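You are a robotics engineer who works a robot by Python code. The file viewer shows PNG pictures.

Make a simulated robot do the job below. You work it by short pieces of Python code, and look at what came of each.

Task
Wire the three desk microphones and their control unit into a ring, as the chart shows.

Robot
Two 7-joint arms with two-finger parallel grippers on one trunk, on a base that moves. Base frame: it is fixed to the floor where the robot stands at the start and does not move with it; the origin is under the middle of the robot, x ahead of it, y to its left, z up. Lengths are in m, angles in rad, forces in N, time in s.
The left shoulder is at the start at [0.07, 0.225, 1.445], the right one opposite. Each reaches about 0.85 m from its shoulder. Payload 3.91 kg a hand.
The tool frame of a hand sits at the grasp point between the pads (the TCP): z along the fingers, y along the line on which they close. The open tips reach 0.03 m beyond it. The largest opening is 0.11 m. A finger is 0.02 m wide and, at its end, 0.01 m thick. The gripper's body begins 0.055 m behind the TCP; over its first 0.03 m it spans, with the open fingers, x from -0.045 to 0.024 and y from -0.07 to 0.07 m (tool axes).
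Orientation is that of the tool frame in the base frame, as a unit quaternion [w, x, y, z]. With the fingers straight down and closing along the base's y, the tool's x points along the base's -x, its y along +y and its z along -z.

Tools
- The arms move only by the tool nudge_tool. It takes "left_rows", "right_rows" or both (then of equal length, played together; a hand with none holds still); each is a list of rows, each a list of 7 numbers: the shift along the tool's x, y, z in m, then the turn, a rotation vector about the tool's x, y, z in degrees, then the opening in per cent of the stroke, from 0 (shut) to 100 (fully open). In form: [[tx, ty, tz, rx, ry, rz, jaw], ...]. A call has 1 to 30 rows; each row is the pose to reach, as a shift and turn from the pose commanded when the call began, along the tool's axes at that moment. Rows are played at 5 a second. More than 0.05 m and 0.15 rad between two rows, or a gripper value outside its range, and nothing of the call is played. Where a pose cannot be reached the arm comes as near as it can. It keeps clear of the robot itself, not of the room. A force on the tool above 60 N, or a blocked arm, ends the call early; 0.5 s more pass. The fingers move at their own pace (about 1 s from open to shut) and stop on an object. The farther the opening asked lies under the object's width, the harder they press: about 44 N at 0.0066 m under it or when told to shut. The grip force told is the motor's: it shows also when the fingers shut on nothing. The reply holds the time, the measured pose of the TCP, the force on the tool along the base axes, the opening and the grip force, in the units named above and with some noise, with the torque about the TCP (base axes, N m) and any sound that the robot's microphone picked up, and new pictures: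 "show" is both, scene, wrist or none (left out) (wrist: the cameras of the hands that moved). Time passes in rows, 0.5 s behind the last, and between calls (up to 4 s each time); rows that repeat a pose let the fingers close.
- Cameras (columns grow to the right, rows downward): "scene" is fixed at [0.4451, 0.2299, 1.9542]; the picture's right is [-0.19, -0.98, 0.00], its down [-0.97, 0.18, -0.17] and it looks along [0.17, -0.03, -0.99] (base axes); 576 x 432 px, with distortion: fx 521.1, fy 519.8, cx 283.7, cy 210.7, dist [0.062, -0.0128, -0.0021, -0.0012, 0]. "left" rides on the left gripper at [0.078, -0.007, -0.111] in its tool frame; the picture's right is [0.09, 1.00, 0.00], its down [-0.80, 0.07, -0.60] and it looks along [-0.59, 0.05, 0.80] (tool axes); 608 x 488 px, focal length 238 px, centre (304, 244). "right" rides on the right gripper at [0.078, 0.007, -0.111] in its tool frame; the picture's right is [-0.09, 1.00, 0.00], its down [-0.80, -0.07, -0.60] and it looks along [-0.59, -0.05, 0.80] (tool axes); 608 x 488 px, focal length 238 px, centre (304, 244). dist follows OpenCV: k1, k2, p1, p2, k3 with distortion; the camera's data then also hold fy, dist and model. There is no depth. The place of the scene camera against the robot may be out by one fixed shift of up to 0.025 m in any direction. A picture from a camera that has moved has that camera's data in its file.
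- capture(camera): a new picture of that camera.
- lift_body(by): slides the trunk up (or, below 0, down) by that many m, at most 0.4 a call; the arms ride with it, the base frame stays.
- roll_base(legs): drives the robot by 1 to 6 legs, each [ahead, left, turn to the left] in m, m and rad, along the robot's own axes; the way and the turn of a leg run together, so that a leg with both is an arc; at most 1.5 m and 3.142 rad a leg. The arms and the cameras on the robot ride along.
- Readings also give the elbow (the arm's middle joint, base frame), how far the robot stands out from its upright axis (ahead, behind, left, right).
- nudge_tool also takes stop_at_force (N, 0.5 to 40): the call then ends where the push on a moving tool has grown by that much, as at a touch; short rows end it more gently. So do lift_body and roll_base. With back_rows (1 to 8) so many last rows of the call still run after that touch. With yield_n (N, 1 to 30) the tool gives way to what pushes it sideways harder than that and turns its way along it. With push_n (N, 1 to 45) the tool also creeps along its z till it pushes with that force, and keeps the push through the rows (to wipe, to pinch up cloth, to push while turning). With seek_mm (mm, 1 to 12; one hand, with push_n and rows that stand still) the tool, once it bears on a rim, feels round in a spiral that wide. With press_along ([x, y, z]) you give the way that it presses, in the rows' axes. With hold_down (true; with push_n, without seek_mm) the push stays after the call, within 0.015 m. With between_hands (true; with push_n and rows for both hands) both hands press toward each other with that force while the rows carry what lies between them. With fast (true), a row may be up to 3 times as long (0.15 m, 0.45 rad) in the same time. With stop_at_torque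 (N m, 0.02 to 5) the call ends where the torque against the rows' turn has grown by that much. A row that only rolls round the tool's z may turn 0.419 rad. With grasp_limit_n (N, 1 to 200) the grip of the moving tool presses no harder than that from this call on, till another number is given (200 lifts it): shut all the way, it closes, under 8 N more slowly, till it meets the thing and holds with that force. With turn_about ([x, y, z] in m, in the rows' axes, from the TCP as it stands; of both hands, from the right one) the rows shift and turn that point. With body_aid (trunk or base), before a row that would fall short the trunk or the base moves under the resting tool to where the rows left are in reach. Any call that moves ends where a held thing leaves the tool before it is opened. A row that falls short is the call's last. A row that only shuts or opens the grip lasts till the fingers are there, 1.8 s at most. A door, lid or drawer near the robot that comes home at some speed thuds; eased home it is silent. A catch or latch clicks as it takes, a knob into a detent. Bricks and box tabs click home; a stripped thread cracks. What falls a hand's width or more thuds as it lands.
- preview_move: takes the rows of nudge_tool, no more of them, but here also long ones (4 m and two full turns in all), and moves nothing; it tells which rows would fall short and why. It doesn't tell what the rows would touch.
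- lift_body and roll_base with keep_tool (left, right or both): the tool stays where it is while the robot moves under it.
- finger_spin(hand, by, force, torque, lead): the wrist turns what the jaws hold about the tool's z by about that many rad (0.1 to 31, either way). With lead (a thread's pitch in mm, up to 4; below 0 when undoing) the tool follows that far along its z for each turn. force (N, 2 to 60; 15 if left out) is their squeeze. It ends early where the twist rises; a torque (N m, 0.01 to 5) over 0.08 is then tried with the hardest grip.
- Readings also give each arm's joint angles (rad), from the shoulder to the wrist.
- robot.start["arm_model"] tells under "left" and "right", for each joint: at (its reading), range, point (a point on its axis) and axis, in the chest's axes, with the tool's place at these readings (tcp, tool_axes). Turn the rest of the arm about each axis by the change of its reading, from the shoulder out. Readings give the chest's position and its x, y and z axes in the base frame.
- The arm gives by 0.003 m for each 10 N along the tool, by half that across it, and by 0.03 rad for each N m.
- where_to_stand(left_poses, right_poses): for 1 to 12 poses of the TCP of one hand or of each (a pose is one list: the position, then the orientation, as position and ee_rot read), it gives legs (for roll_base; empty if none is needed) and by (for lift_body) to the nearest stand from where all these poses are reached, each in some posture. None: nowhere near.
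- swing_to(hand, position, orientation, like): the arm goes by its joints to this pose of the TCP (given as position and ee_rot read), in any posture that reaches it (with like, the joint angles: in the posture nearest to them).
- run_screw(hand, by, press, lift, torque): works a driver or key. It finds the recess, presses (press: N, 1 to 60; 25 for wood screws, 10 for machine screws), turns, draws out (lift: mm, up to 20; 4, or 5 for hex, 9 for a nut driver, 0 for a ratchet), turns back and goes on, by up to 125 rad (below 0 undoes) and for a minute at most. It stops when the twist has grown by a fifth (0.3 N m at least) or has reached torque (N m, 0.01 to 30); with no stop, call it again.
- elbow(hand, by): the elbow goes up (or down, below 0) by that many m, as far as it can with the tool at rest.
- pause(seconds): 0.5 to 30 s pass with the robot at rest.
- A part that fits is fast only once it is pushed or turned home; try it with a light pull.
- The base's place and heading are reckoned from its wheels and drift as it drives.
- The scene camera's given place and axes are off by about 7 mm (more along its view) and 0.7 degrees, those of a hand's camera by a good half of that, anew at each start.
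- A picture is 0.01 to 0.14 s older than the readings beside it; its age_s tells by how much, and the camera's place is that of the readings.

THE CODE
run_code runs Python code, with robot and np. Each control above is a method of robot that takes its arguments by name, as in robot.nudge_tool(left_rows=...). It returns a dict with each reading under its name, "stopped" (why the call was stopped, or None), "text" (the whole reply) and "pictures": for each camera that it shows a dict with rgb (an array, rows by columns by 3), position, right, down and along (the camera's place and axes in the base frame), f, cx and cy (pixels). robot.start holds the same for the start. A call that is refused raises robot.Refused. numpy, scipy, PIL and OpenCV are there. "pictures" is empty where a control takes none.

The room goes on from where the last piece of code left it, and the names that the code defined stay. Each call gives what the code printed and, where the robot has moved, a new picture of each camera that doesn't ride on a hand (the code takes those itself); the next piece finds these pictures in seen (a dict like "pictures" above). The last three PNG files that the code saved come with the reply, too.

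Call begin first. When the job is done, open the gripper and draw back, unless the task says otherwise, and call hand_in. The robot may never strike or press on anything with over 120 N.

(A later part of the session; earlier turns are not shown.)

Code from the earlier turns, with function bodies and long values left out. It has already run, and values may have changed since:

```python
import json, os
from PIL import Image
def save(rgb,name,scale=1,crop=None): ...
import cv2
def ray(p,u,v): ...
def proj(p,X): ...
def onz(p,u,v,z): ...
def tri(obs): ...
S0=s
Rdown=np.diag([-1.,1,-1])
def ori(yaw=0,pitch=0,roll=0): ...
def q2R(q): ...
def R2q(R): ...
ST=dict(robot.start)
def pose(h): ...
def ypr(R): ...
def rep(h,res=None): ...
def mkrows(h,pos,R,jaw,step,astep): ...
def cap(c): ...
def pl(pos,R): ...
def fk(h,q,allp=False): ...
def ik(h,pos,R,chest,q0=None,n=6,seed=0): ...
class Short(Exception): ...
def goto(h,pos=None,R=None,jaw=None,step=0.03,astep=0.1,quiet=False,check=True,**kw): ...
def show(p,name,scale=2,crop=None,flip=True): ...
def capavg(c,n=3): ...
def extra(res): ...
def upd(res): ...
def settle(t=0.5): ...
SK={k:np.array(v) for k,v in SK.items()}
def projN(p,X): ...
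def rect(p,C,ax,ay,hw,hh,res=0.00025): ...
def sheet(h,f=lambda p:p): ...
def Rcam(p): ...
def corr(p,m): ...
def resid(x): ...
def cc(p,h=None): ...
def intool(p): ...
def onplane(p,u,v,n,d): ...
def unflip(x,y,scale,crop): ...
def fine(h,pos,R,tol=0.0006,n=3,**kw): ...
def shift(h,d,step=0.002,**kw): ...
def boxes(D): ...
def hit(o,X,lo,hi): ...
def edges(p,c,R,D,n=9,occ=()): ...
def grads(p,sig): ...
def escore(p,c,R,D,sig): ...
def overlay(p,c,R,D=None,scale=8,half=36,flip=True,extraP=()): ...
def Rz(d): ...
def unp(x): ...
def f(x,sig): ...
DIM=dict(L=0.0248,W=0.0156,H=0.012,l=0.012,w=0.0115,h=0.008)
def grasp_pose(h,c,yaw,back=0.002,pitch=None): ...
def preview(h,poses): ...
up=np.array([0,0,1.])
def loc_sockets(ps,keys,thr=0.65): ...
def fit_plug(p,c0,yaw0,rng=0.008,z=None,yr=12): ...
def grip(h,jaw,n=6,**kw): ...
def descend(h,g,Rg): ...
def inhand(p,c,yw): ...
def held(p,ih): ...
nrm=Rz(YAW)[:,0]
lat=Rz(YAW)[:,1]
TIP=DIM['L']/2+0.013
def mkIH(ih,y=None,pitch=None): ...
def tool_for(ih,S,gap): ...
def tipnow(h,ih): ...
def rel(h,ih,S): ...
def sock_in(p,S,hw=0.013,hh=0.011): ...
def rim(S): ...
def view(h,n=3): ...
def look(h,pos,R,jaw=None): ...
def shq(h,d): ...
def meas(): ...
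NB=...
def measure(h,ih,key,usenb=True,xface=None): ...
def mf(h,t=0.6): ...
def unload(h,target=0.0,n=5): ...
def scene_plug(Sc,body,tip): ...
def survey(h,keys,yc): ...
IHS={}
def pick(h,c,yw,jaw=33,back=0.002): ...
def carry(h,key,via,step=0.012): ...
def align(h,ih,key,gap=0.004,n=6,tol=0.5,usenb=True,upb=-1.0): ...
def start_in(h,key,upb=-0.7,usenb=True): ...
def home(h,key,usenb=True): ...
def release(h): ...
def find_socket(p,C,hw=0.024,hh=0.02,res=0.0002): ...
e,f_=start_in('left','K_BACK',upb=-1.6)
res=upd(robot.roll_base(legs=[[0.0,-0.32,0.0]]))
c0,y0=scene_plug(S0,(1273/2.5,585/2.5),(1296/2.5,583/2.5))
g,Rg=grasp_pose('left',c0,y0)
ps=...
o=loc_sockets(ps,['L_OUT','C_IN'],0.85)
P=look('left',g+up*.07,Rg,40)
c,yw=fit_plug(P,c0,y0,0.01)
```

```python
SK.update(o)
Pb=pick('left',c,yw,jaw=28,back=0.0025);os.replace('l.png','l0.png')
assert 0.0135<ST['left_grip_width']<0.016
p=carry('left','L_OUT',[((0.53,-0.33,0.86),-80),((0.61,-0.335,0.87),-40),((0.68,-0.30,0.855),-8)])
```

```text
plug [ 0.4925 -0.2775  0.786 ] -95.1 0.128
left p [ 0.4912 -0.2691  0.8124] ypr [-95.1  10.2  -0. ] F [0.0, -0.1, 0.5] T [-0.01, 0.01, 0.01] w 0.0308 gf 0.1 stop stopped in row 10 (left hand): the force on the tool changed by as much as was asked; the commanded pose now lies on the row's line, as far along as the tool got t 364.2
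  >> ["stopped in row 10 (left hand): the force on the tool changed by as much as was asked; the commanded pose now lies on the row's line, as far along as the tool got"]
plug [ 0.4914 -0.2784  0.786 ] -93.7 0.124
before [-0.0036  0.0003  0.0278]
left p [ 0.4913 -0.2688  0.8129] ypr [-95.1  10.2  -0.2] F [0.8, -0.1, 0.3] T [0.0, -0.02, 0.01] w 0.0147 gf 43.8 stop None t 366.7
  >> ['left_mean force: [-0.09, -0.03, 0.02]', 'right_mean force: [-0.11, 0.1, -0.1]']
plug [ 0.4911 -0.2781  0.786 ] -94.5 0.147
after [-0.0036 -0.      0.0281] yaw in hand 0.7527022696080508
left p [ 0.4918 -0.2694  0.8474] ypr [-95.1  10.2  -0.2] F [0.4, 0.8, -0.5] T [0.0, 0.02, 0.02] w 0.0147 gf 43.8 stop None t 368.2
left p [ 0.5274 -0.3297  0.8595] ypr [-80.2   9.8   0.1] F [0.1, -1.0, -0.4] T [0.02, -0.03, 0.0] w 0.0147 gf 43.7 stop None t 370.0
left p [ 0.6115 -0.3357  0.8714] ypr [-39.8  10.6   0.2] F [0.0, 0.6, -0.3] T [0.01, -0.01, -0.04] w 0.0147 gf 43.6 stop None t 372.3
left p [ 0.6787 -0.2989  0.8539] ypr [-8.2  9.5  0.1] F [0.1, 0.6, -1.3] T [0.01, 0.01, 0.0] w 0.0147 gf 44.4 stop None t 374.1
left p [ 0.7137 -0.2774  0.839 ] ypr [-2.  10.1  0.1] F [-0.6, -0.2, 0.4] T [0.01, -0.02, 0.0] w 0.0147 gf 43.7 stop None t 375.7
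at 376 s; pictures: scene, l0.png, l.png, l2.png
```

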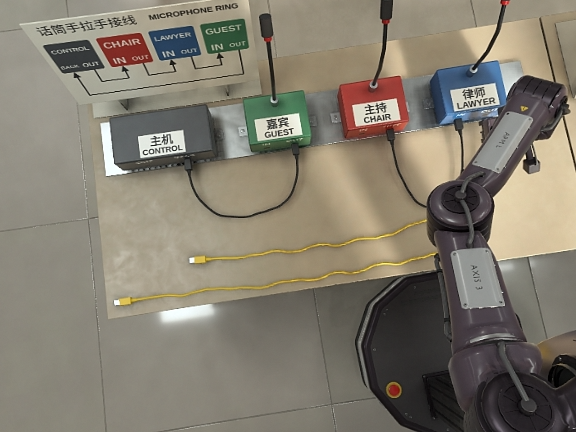

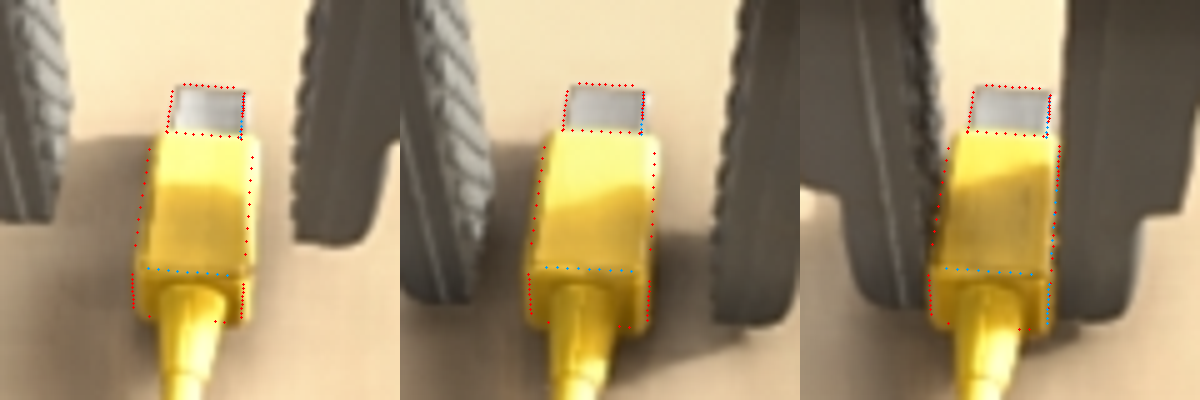

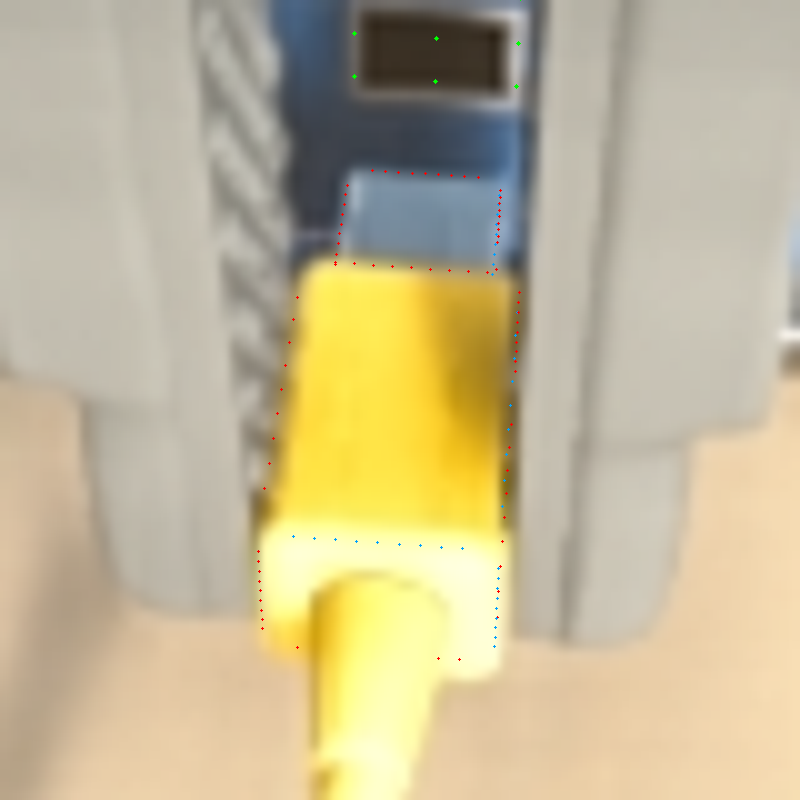

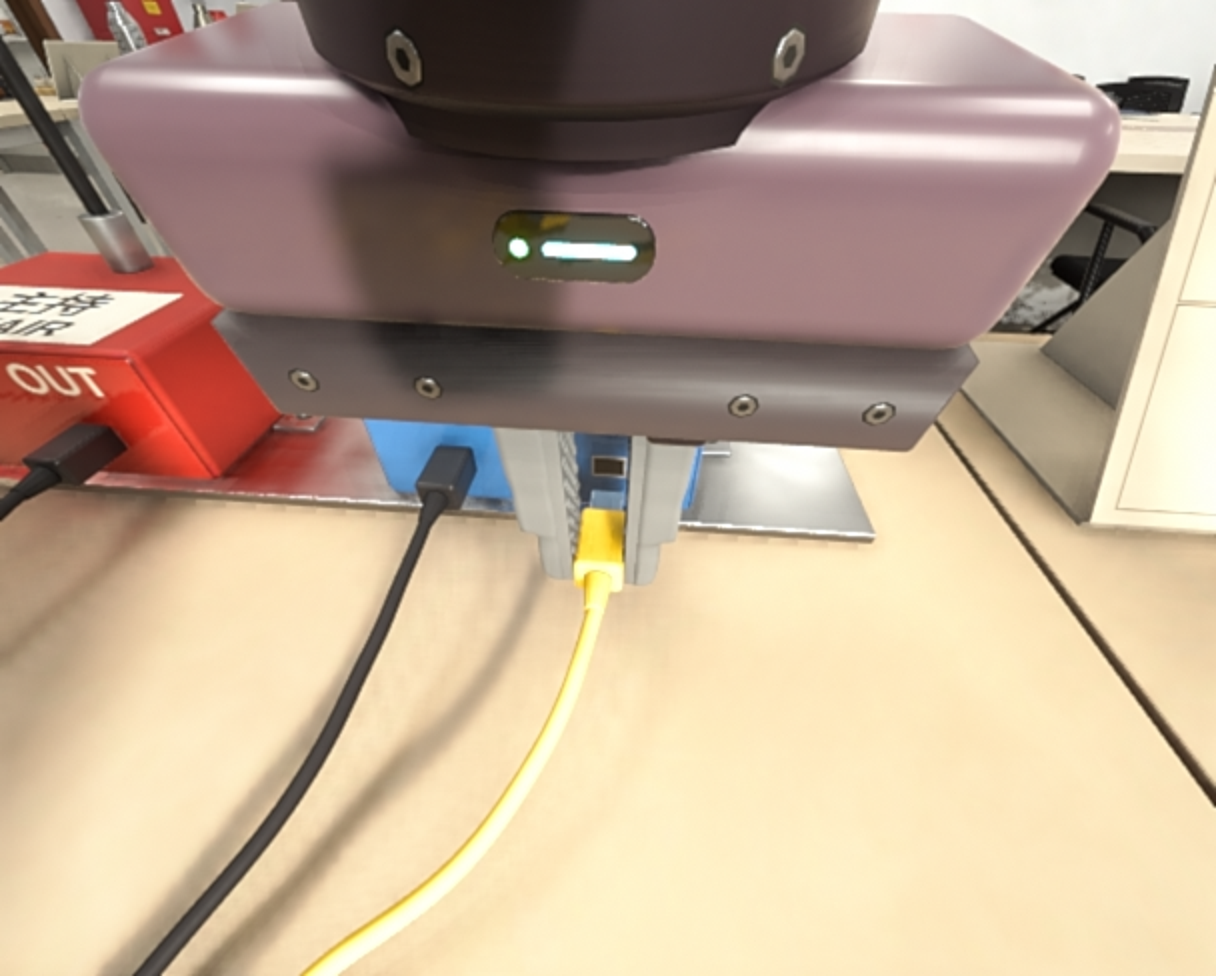

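```python
def own_socket(h,p,ih,C,rng=0.004,res=0.0002):
    hw,hh=0.012,0.011
    xs=np.arange(-hw,hw+1e-9,res);ys=np.arange(-hh,hh+1e-9,res)
    X=C+xs[None,:,None]*(-lat)+ys[:,None,None]*(-up)
    im=rect(p,C,-lat,-up,hw,hh,res).max(2)
    Pt,Rt=p['tcp'];o_=Rt.T@(p['position']-Pt);Xt=((X-Pt)@Rt).reshape(-1,3)
    m=np.ones(len(Xt),bool)
    for lo,hi in [((-0.011,0.0062,-0.06),(0.011,0.03,0.031)),((-0.011,-0.03,-0.06),(0.011,-0.0068,0.031)),((-0.045,-0.07,-0.085),(0.025,0.07,-0.054))]:
        m&=~hit(o_,Xt,np.array(lo),np.array(hi))
    op=ih[1].T@(o_-ih[0]);Xp=(Xt-ih[0])@ih[1]
    for lo,hi in boxes(DIM): m&=~hit(op,Xp,lo-0.0008,hi+[0.0013,0.0008,0.0008])
    m=m.reshape(im.shape);a=im[m]
    XX,YY=np.meshgrid(xs,ys);xx,yy=XX[m],YY[m]
    sg=lambda t:1/(1+np.exp(-t/0.0003))
    best=None
    for dy in np.arange(-rng,rng+1e-9,res):
        for dx in np.arange(-rng,rng+1e-9,res):
            I=sg(0.0063-abs(xx-dx))*sg(0.004-abs(yy-dy));O=sg(0.0073-abs(xx-dx))*sg(0.0051-abs(yy-dy))
            B=1-O;A=np.stack([I,O-I,B,B*xx*100,B*yy*100,(O-I)*xx*100],1)
            co,*_=np.linalg.lstsq(A[::2],a[::2],rcond=None)
            if co[1]<co[0] or co[2]<co[0]: continue
            r2=1-np.var(a[::2]-A[::2]@co)/np.var(a[::2])
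            if best is None or r2>best[0]: best=(r2,dx,dy)
    return C-lat*best[1]-up*best[2],float(np.sqrt(max(best[0],0))),np.where(m,im,im*0.3+80)
DBG={}
def measure(h,ih,key,usenb=True,xface=None):
    p=view(h);P_,R_=p['tcp']
    dx=0.5*((P_-pose(h)[0])@nrm)
    tip=P_+R_@(ih[0]+ih[1][:,0]*TIP)
    if usenb:
        k,off=NB[key];C=SK[k]+nrm*dx
        uv,sc=find_socket(p,C,0.014,0.012);S=onplane(p,*uv,nrm,C@nrm)+lat*off
    else:
        C=SK[key]+nrm*dx
        if (tip-C)@nrm<-0.002: S,sc,DBG['im']=own_socket(h,p,ih,C)
        else: S,sc=C,1.0
    d=tip-S;e=np.array([d@nrm,d@lat,d[2]])*1000
    print('  rel mm (gap,left,up)',np.round(e,1),'score',round(sc,2),'S',S,'plug ypr',np.round(ypr(R_@ih[1]@Rdown),1))
    return e,p,S,sc
IHS['left'][0][1]=-0.0003
e,p,S=align('left',IHS['left'],'L_OUT',gap=0.007,usenb=False,upb=-1.6,n=4)
save(overlay(p,*held(p,IHS['left']),half=40,scale=10,extraP=rim(S)),'l.png');save(np.clip(DBG['im'],0,255),'l2.png',4)
```

```text
rel mm (gap,left,up) [-19.1  -0.7   1.1] score 0.88 S [ 0.768  -0.279   0.8099] plug ypr [-2. -0.  0.]
Traceback (most recent call last):
  File "code50", line 42, in <module>
    e,p,S=align('left',IHS['left'],'L_OUT',gap=0.007,usenb=False,upb=-1.6,n=4)
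          ~~~~~^^^^^^^^^^^^^^^^^^^^^^^^^^^^^^^^^^^^^^^^^^^^^^^^^^^^^^^^^^^^^^^
  File "code36", line 12, in align
    e,p,S,sc=measure(h,ih,key,usenb);e=e-[0,0,upb]
             ~~~~~~~^^^^^^^^^^^^^^^^
  File "code50", line 36, in measure
    if (tip-C)@nrm<-0.002: S,sc,DBG['im']=own_socket(h,p,ih,C)
                                          ~~~~~~~~~~^^^^^^^^^^
  File "code50", line 25, in own_socket
    return C-lat*best[1]-up*best[2],float(np.sqrt(max(best[0],0))),np.where(m,im,im*0.3+80)
                 ~~~~^^^
TypeError: 'NoneType' object is not subscriptable
at 378 s; pictures: scene
```

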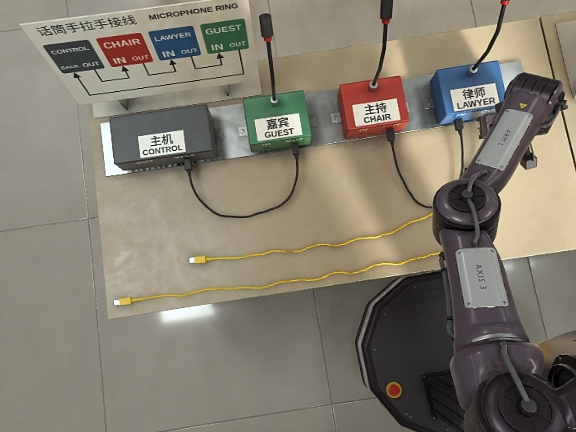

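```python
p=view('left');rep('left');print(rel('left',IHS['left'],SK['L_OUT']))
save(overlay(p,*held(p,IHS['left']),half=40,scale=12,extraP=rim(SK['L_OUT'])),'l.png');save(np.clip(DBG['im'],0,255),'l2.png',4)
save(np.clip(rect(p,SK['L_OUT'],-lat,-up,0.012,0.011,0.0002),0,255),'l0.png',4)
```

```text
left p [ 0.7246 -0.2774  0.8366] ypr [-2.  10.2  0.1] F [0.1, -0.3, -0.5] T [0.03, 0.02, -0.03] w 0.0147 gf 44.5 stop None t 377.6
[-8.8135 -0.3167 -2.7499]
at 378 s; pictures: l.png, l2.png, l0.png
```

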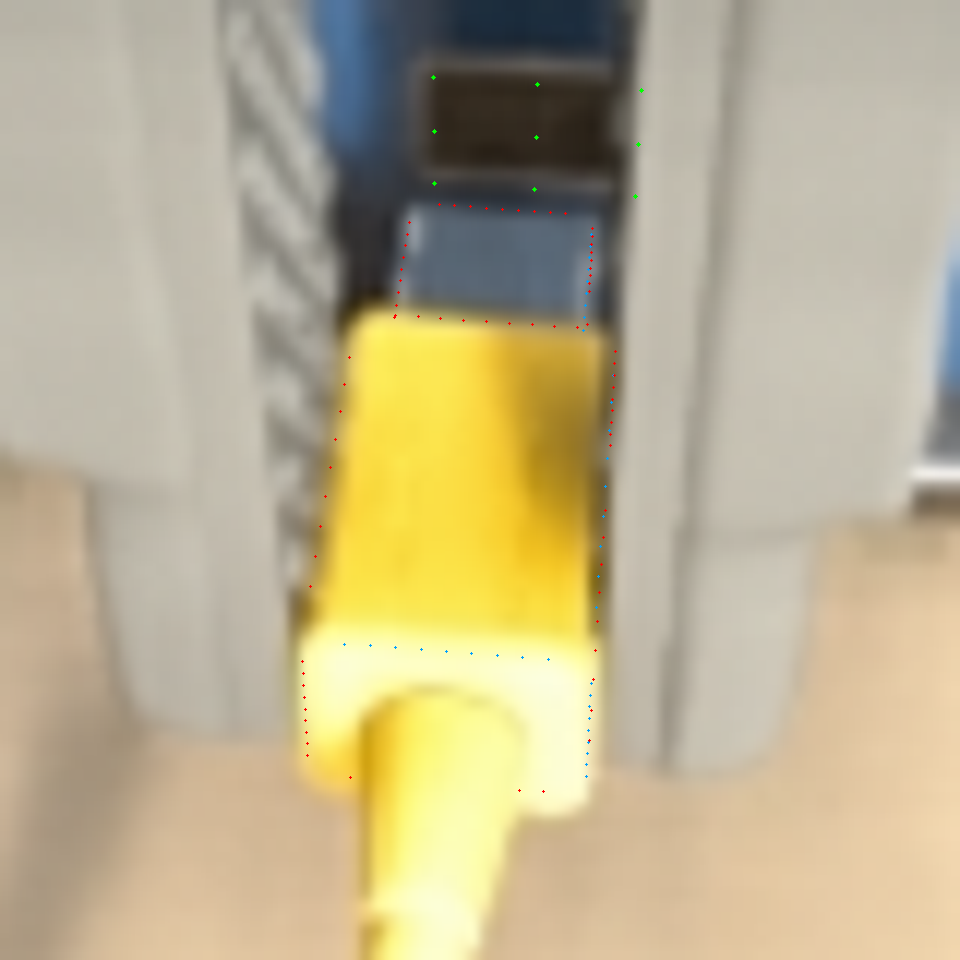

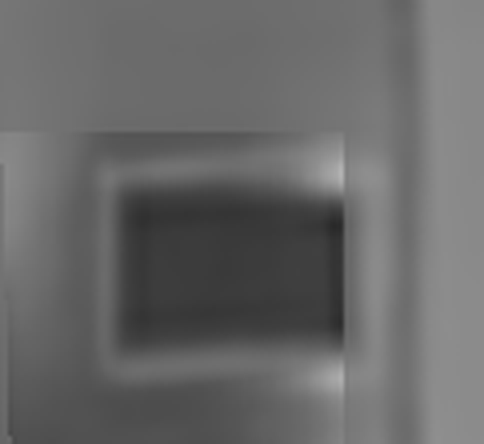

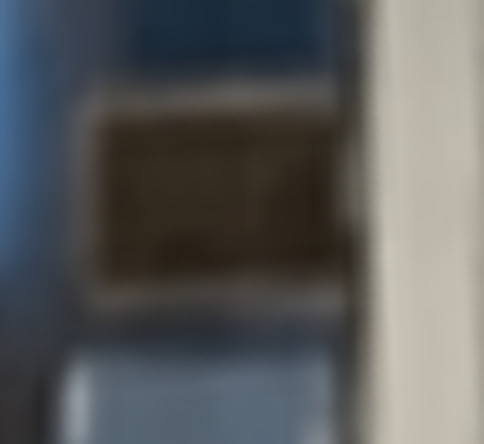

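```python
def relview(p,ih,S):
    P_,R_=p['tcp'];d=P_+R_@(ih[0]+ih[1][:,0]*TIP)-S;return np.array([d@nrm,d@lat,d[2]])*1000
def manual(h,p,key,x,y):
    S=SK[key]-lat*(x-242)*0.00005-up*(y-222)*0.00005
    e=relview(p,IHS[h],S);print('rel',e);return e,S
def peek(h,key):
    settle();p=view(h);a=np.clip(rect(p,SK[key],-lat,-up,0.012,0.011,0.0002),0,255)
    a=np.array(Image.fromarray(a.astype('uint8')).resize((484,444),Image.BICUBIC))
    e=relview(p,IHS[h],SK[key]);print('rel to SK',e,'by tcp',rel(h,IHS[h],SK[key]))
    # where the socket should be for a centred tip, 1.6 mm low
    cx,cy=int(242-e[1]*20),int(222-(e[2]+1.6)*20)
    b=a.copy();cv2.rectangle(b,(cx-126,cy-80),(cx+126,cy+80),(0,255,0),1)
    save(np.hstack([a,b]),'l.png');return p
e,S=manual('left',p,'L_OUT',218,195)
shq('left',-lat*e[1]/1000-up*(e[2]+1.6)/1000+nrm*0.004)
p=peek('left','L_OUT')
```

```text
rel [-8.7481  0.2632 -2.8531]
rel to SK [-3.9377 -0.0839 -2.2727] by tcp [-3.9893 -1.0771 -1.2483]
at 379 s; pictures: scene, l.png
```

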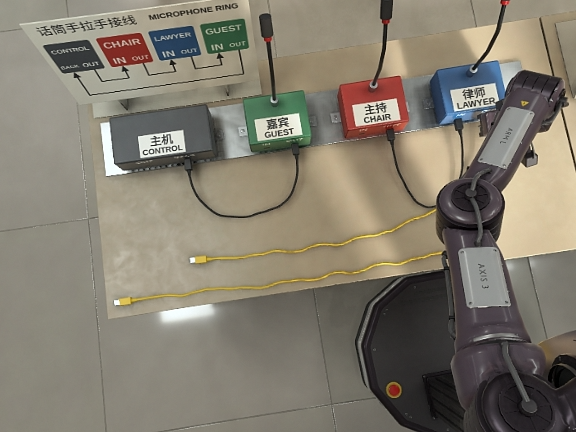

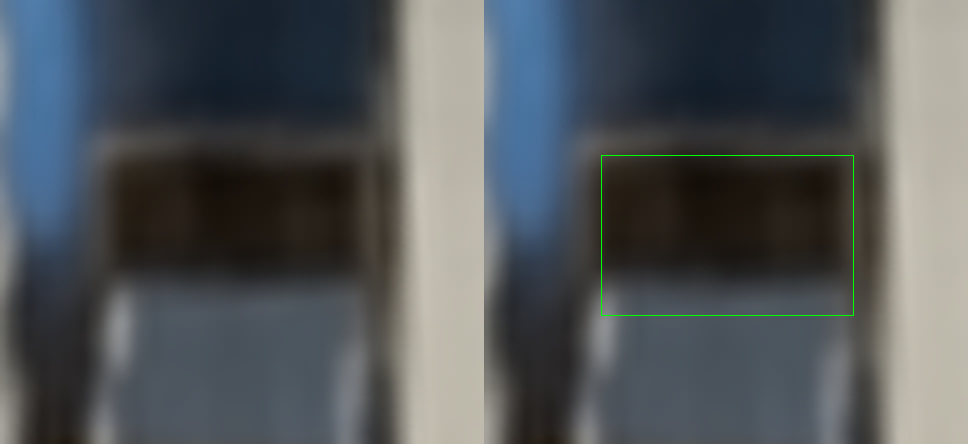

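```python
def measure(h,ih,key,usenb=True,xface=None):
    p=view(h);P_,R_=p['tcp']
    dx=0.5*((P_-pose(h)[0])@nrm)
    tip=P_+R_@(ih[0]+ih[1][:,0]*TIP)
    if usenb:
        k,off=NB[key];C=SK[k]+nrm*dx
        uv,sc=find_socket(p,C,0.014,0.012);S=onplane(p,*uv,nrm,C@nrm)+lat*off
    else: S,sc=SK[key]+nrm*dx,1.0
    d=tip-S;e=np.array([d@nrm,d@lat,d[2]])*1000
    print('  rel mm (gap,left,up)',np.round(e,1),'score',round(sc,2),'S',S,'plug ypr',np.round(ypr(R_@ih[1]@Rdown),1))
    return e,p,S,sc
def enter(h,key,d=(0,0)):
    ih=IHS[h]
    shift(h,nrm*0.013+lat*d[0]+up*d[1],step=0.001,stop_at_force=6);f_=mf(h)
    e,p,S,sc=measure(h,ih,key,False)
    save(overlay(p,*held(p,ih),half=30,scale=10,extraP=rim(S)),'l0.png')
    if e[0]>4.5 and abs(f_@lat)<4 and abs(f_[2])<5: home(h,key,False)
enter('left','L_OUT',(0.0002,0))
```

```text
left p [ 0.7422 -0.2779  0.8379] ypr [-2.   9.9 -0.1] F [-3.3, 1.3, -1.5] T [0.04, 0.13, 0.04] w 0.0147 gf 44.0 stop None t 382.3
  meanF (n,lat,up) [-3.2  1.1 -2.2] []
  rel mm (gap,left,up) [ 8.2 -1.  -2.1] score 1.0 S [ 0.7668 -0.2788  0.8123] plug ypr [-2.  -0.4 -0. ]
left p [ 0.7446 -0.2784  0.8375] ypr [-2.2  9.4  0.1] F [-12.7, 3.3, 0.8] T [0.08, 0.31, 0.05] w 0.0147 gf 44.0 stop None t 384.6
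  meanF (n,lat,up) [-11.8   2.   -0.1] []
left p [ 0.7496 -0.2782  0.8377] ypr [-2.1  9.4  0.2] F [-9.6, 3.6, -0.4] T [0.1, 0.24, 0.04] w 0.0147 gf 44.0 stop None t 385.9
  >> ['heard: snap']
  meanF (n,lat,up) [-10.6   2.3   0.2] []
left p [ 0.7497 -0.2782  0.8378] ypr [-1.9  9.2  0.2] F [-14.0, 3.7, 0.2] T [0.05, 0.27, 0.1] w 0.0147 gf 44.3 stop None t 387.3
  meanF (n,lat,up) [-14.6   3.3   0.8] []
  rel mm (gap,left,up) [16.  -0.5 -2.3] score 1.0 S [ 0.7673 -0.2788  0.8123] plug ypr [-2.  -0.9  0.3]
SNAP True
  meanF (n,lat,up) [-14.7   3.7   1.2] []
  meanF (n,lat,up) [-6.   1.5 -1.3] []
  meanF (n,lat,up) [ 0.1  0.2 -2.2] []
  meanF (n,lat,up) [ 2.6 -0.4 -2.8] []
  rel mm (gap,left,up) [15.4 -0.8 -2.3] score 1.0 S [ 0.7668 -0.2788  0.8123] plug ypr [-2.   0.  -0.1]
  meanF (n,lat,up) [ 2.6 -0.3 -2.4] []
  meanF (n,lat,up) [ 0.5  0.1 -2.1] []
at 393 s; pictures: scene, l0.png, l.png
```

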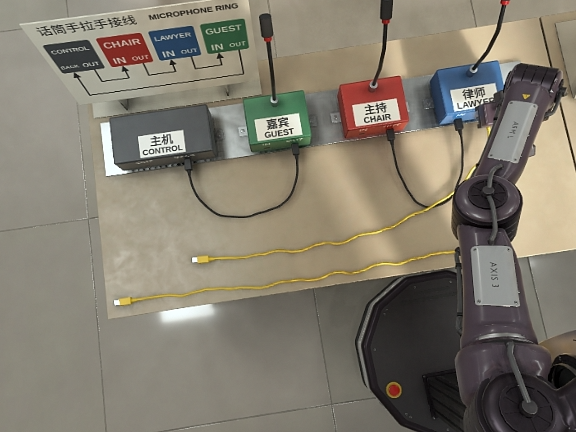

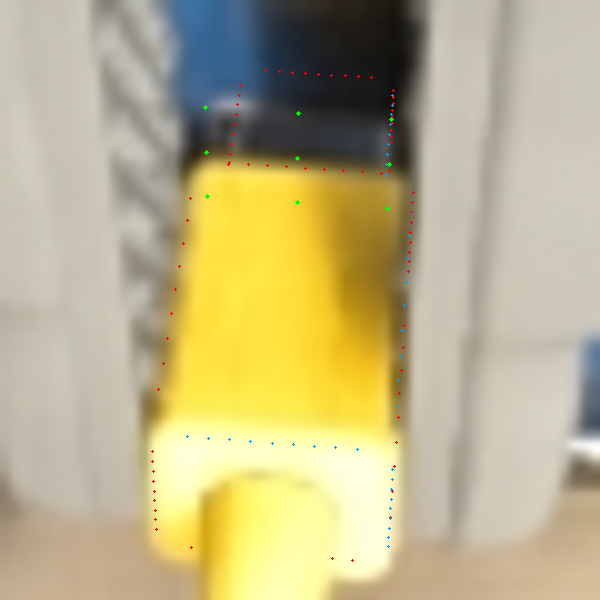

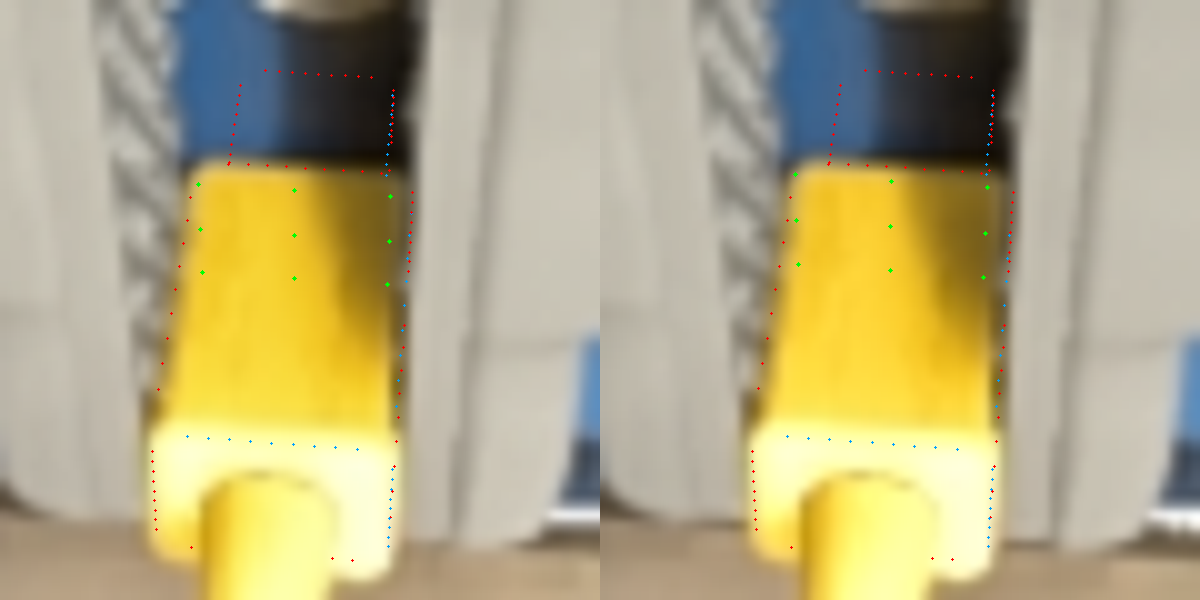

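```python
release('left')
goto('left',(0.66,-0.2,0.96),ori(-15,15))
goto('left',(0.57,0.06,1.02),ori(0,20))
res=upd(robot.roll_base(legs=[[-0.005,0.33,0.0]]));print(extra(res),ST['robot x, y, heading'],ST['chest position'],ST['stands out']);rep('left');rep('right')
goto('right',(0.58,-0.15,1.0),ori(90,45))
p=view('right');show(p,'r.png');p=view('left');show(p,'l.png')
```

```text
left p [ 0.7468 -0.2776  0.8391] ypr [-1.9 10.1  0.2] F [0.2, -0.1, 0.0] T [-0.02, -0.02, -0.04] w 0.0306 gf 0.0 stop None t 395.8
  >> ['left_mean force: [-0.12, -0.21, -0.23]', 'right_mean force: [0.12, -0.04, -0.06]']
left p [ 0.7424 -0.2771  0.8944] ypr [-2.  10.1  0.1] F [0.3, 0.4, -0.3] T [-0.02, 0.0, 0.0] w 0.0306 gf 0.0 stop None t 397.7
left p [ 0.6597 -0.2006  0.9601] ypr [-15.   15.2  -0.3] F [-0.2, 0.3, -0.9] T [-0.03, 0.04, 0.0] w 0.0306 gf 0.0 stop None t 399.8
left p [0.5662 0.0606 1.0187] ypr [-0.2 20.3 -0.2] F [0.1, -1.1, 0.7] T [0.02, -0.04, -0.02] w 0.0306 gf 0.0 stop None t 402.7
[] [0.177, 0.1006, 0.006] [0.1813, 0.1028, 1.3198] [0.411, 0.265, 0.583, 0.598]
left p [0.5634 0.3842 1.0192] ypr [-0.  20.1 -0.1] F [-0.4, -0.7, 0.0] T [0.02, 0.01, -0.03] w 0.0306 gf 0.1 stop None t 405.1
right p [ 0.5379 -0.2073  1.0371] ypr [19.8 20.1  0. ] F [0.6, 0.1, 0.0] T [0.0, 0.02, -0.04] w 0.0308 gf 0.0 stop None t 405.1
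right p [ 0.5796 -0.1473  0.9987] ypr [90.5 44.9  0.3] F [0.3, 0.2, 0.2] T [0.02, -0.01, 0.02] w 0.0308 gf 0.0 stop None t 408.8
at 409 s; pictures: scene, r.png, l.png
```

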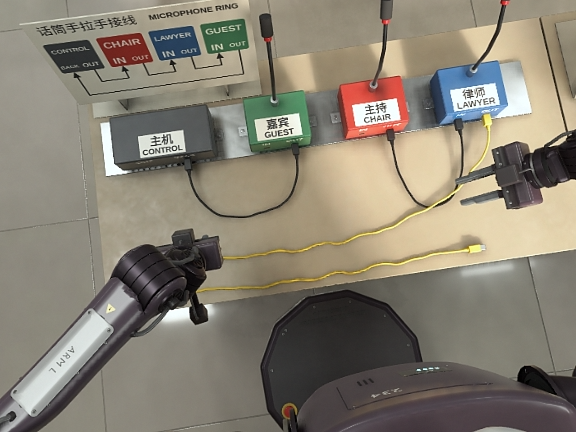

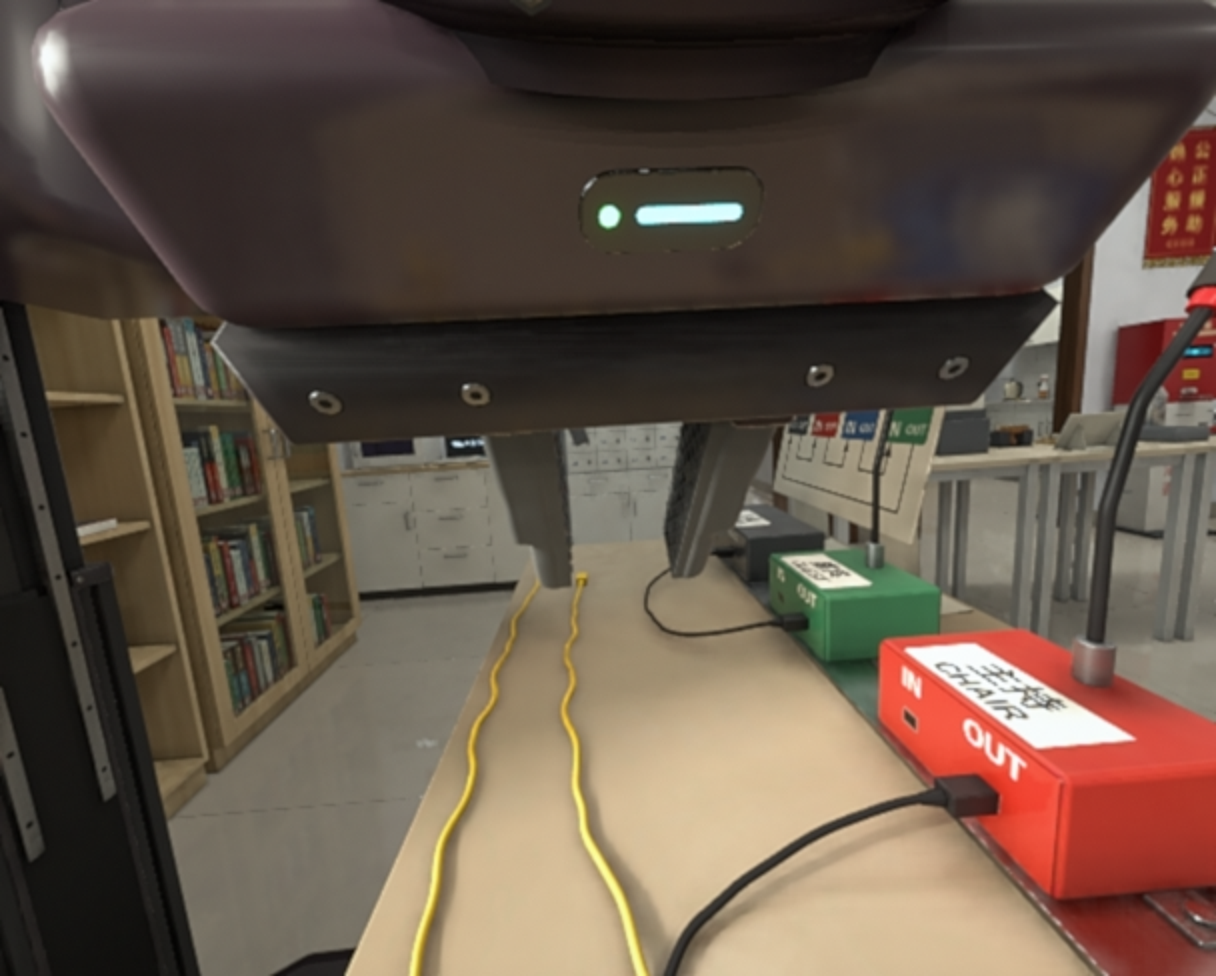

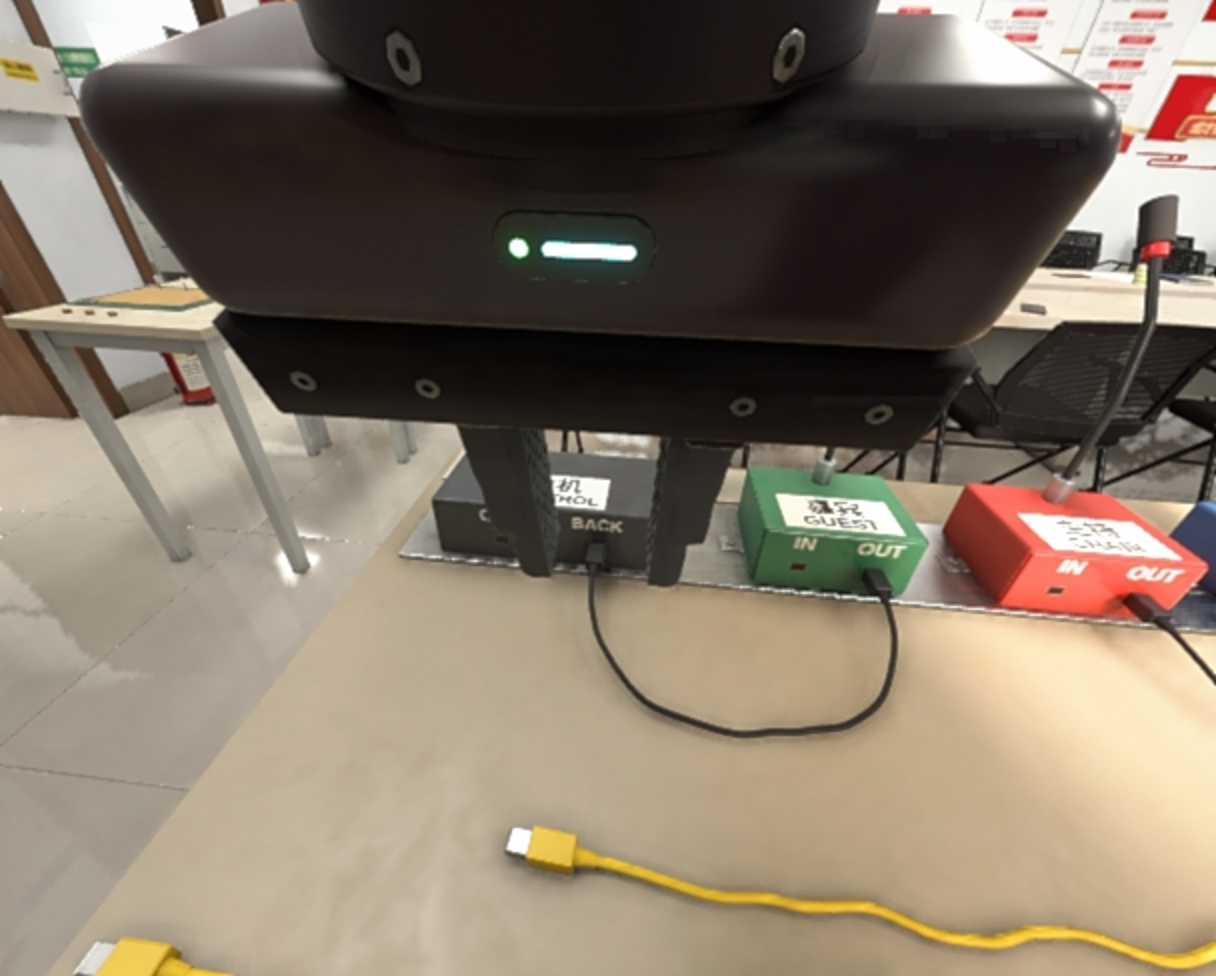

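```python
goto('right',(0.60,-0.10,0.99),ori(30,15))
goto('left',(0.55,0.42,1.04),ori(-10,20))
res=upd(robot.roll_base(legs=[[0.0,0.40,0.0]]));print(extra(res),ST['robot x, y, heading'],ST['chest position'],ST['stands out']);rep('left');rep('right')
ps=[look('right',(0.70,0.17,0.90),ori(12,25),100),look('right',(0.725,0.22,0.885),ori(-2,30)),look('right',(0.74,0.22,0.90),ori(-2,10)),look('right',(0.70,0.28,0.90),ori(-10,25))]
o=loc_sockets(ps,['G_IN'],0.85)
save(np.clip(np.hstack([rect(p,SK['G_IN'],(0,-1,0),(0,0,-1),0.02,0.014,0.0002) for p in ps]),0,255),'l0.png')
c0,y0=scene_plug(S0,(201.5,259.5),(192,260));print(c0,y0)
g,Rg=grasp_pose('right',c0,y0)
goto('right',(0.62,0.33,0.91),ori(40,10))
preview('right',[(g+up*.07,Rg),(g,Rg),(g+up*.03,Rg),((0.62,0.3,0.87),ori(45,10)),((0.71,0.22,0.84),ori(-2,10)),((0.765,0.22,0.84),ori(-2,10))])
P=look('right',g+up*.07,Rg,40);rep('right');print(ST['right_joint angles'])
c,yw=fit_plug(P,c0+[0,0.008,0],y0,0.012);show(P,'l.png',2);save(overlay(P,c,Rz(yw)),'r.png')
```

```text
right p [ 0.6014 -0.1005  0.9935] ypr [29.7 15.3 -0. ] F [-0.1, 1.3, 0.2] T [-0.02, -0.01, 0.01] w 0.0308 gf 0.1 stop None t 411.8
left p [0.549  0.4202 1.038 ] ypr [-10.2  19.9  -0.1] F [0.1, -0.8, 0.0] T [0.0, 0.02, 0.0] w 0.0306 gf 0.1 stop None t 413.4
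[] [0.1739, 0.4981, 0.013] [0.1755, 0.4944, 1.3184] [0.458, 0.265, 0.592, 0.559]
left p [0.5441 0.8101 1.0407] ypr [-10.   19.9   0. ] F [0.0, -0.5, 0.2] T [0.02, -0.02, -0.04] w 0.0306 gf 0.0 stop None t 416.2
right p [0.5972 0.2899 0.9935] ypr [29.9 15.4 -0.1] F [0.8, -0.7, 0.1] T [0.04, 0.01, -0.01] w 0.0308 gf 0.1 stop None t 416.2
G_IN [0.7835 0.2161 0.8119] d [ 0.0019 -0.0025 -0.0006] [0.0009 0.001  0.0004 0.0002]
[0.562  0.4017 0.79  ] 82.14868692447224
right p [0.6198 0.3302 0.9085] ypr [39.9 10.1 -0.1] F [-0.4, 0.0, -0.8] T [-0.02, 0.0, -0.01] w 0.11 gf 0.0 stop None t 426.5
every row is in reach
right p [0.561  0.3936 0.885 ] ypr [82.2  9.9  0.2] F [0.4, 1.3, -0.8] T [0.01, 0.02, 0.0] w 0.0441 gf 0.0 stop None t 429.6
[0.904, 0.738, -1.356, 1.845, -1.267, -0.454, 1.082]
plug [0.5565 0.4023 0.786 ] 83.8 0.175
at 430 s; pictures: scene, l0.png, l.png, r.png
```

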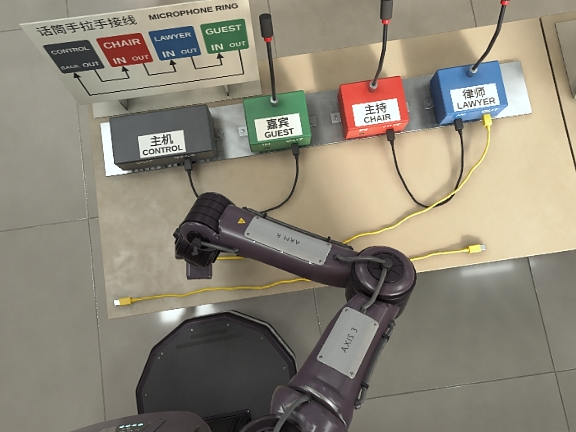

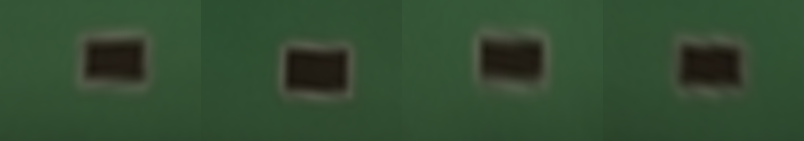

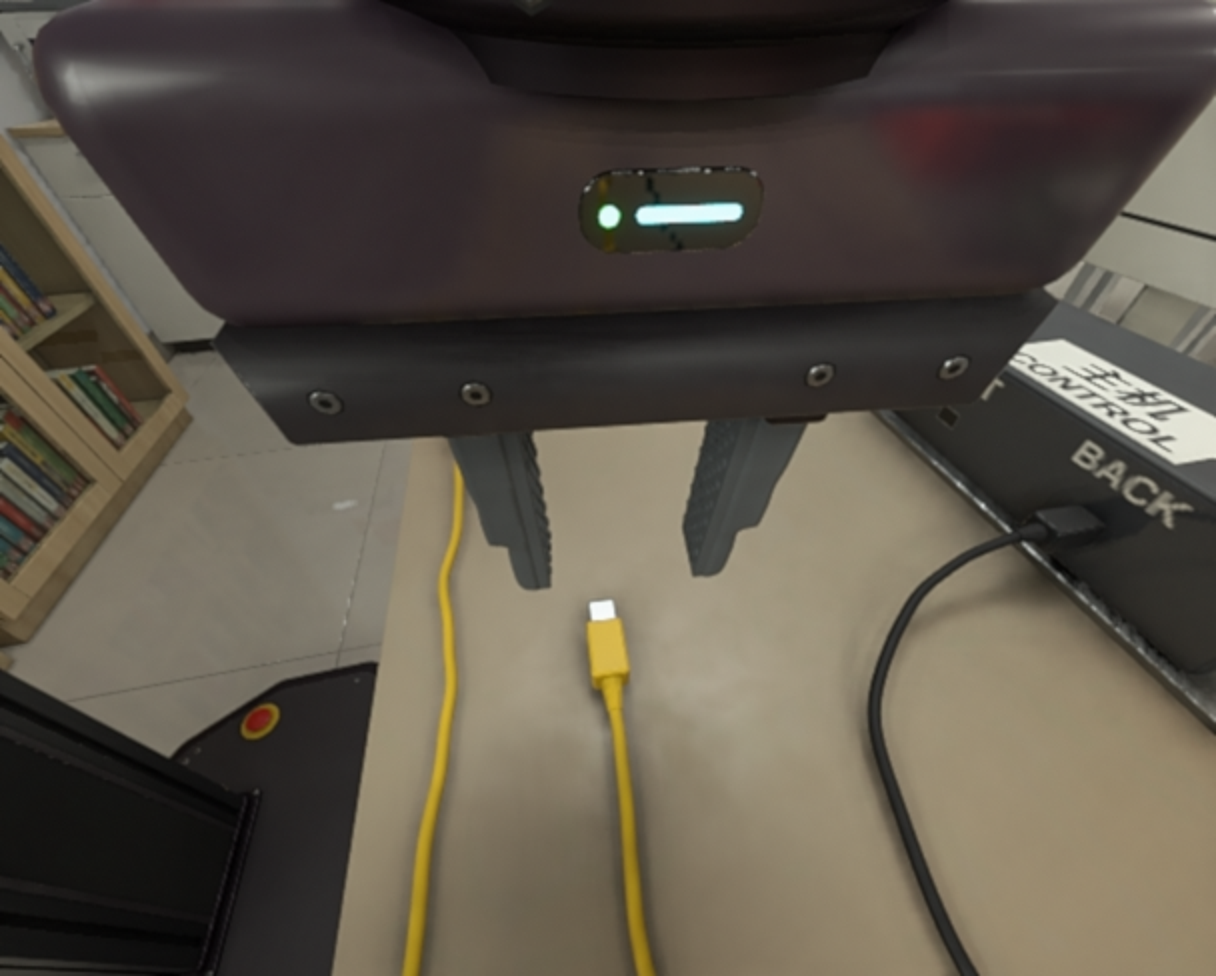

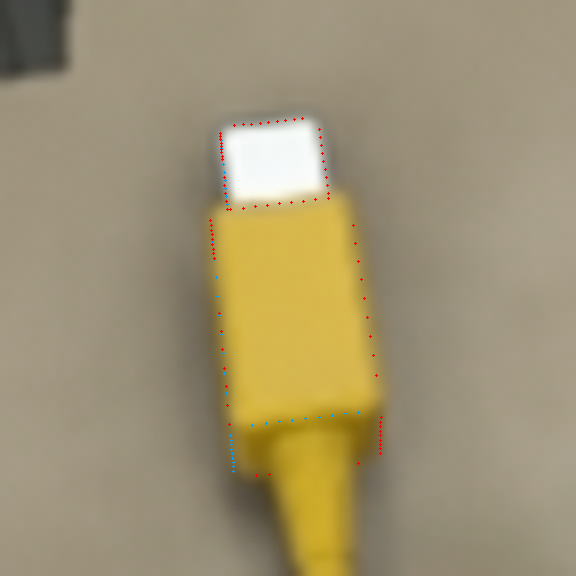

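```python
SK.update(o)
Pb=pick('right',c,yw,jaw=28,back=0.0025);os.replace('l.png','l0.png')
assert 0.0135<ST['right_grip_width']<0.016
p=carry('right','G_IN',[((0.60,0.345,0.87),55),((0.66,0.27,0.87),20),((0.70,0.225,0.855),0)])
```

```text
plug [0.5567 0.4036 0.786 ] 83.5 0.119
right p [0.5554 0.3934 0.811 ] ypr [83.3 10.1  0.1] F [0.7, -0.9, -0.5] T [-0.03, -0.01, 0.01] w 0.0309 gf 0.0 stop stopped in row 11 (right hand): the force on the tool changed by as much as was asked; the commanded pose now lies on the row's line, as far along as the tool got t 434.5
  >> ["stopped in row 11 (right hand): the force on the tool changed by as much as was asked; the commanded pose now lies on the row's line, as far along as the tool got"]
plug [0.5574 0.4039 0.786 ] 82.8 0.105
before [-0.0041 -0.0004  0.0278]
right p [0.5544 0.3947 0.8123] ypr [83.1 10.  -0.1] F [0.5, -1.2, 1.1] T [0.02, 0.0, 0.0] w 0.0145 gf 43.7 stop None t 437.5
  >> ['left_mean force: [0.0, -0.15, 0.04]', 'right_mean force: [0.35, -0.21, 0.9]']
plug [0.5563 0.4025 0.786 ] 82.7 0.122
after [-0.0035 -0.0004  0.0266] yaw in hand -0.41698652627353283
right p [0.5551 0.3942 0.8467] ypr [83.1  9.8 -0.1] F [0.4, -0.8, 0.9] T [-0.01, -0.05, 0.03] w 0.0145 gf 44.3 stop None t 439.2
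right p [0.5988 0.3449 0.8713] ypr [55.1 10.1 -0.3] F [-0.4, 0.4, -0.2] T [-0.03, -0.03, -0.02] w 0.0145 gf 43.9 stop None t 441.1
right p [0.6607 0.2716 0.8683] ypr [19.9  9.9  0.5] F [-0.7, -0.4, -0.3] T [0.0, -0.03, -0.01] w 0.0145 gf 44.1 stop None t 443.8
right p [0.7021 0.225  0.8572] ypr [ 0.2  9.9 -0.1] F [-0.5, 0.5, -0.5] T [0.0, -0.02, -0.03] w 0.0145 gf 43.9 stop None t 445.4
right p [0.7302 0.2178 0.8369] ypr [-2.2 10.6  0.1] F [-0.3, 0.3, -0.1] T [-0.01, 0.03, -0.02] w 0.0145 gf 44.4 stop None t 446.8
at 447 s; pictures: scene, l0.png, l.png, l2.png
```

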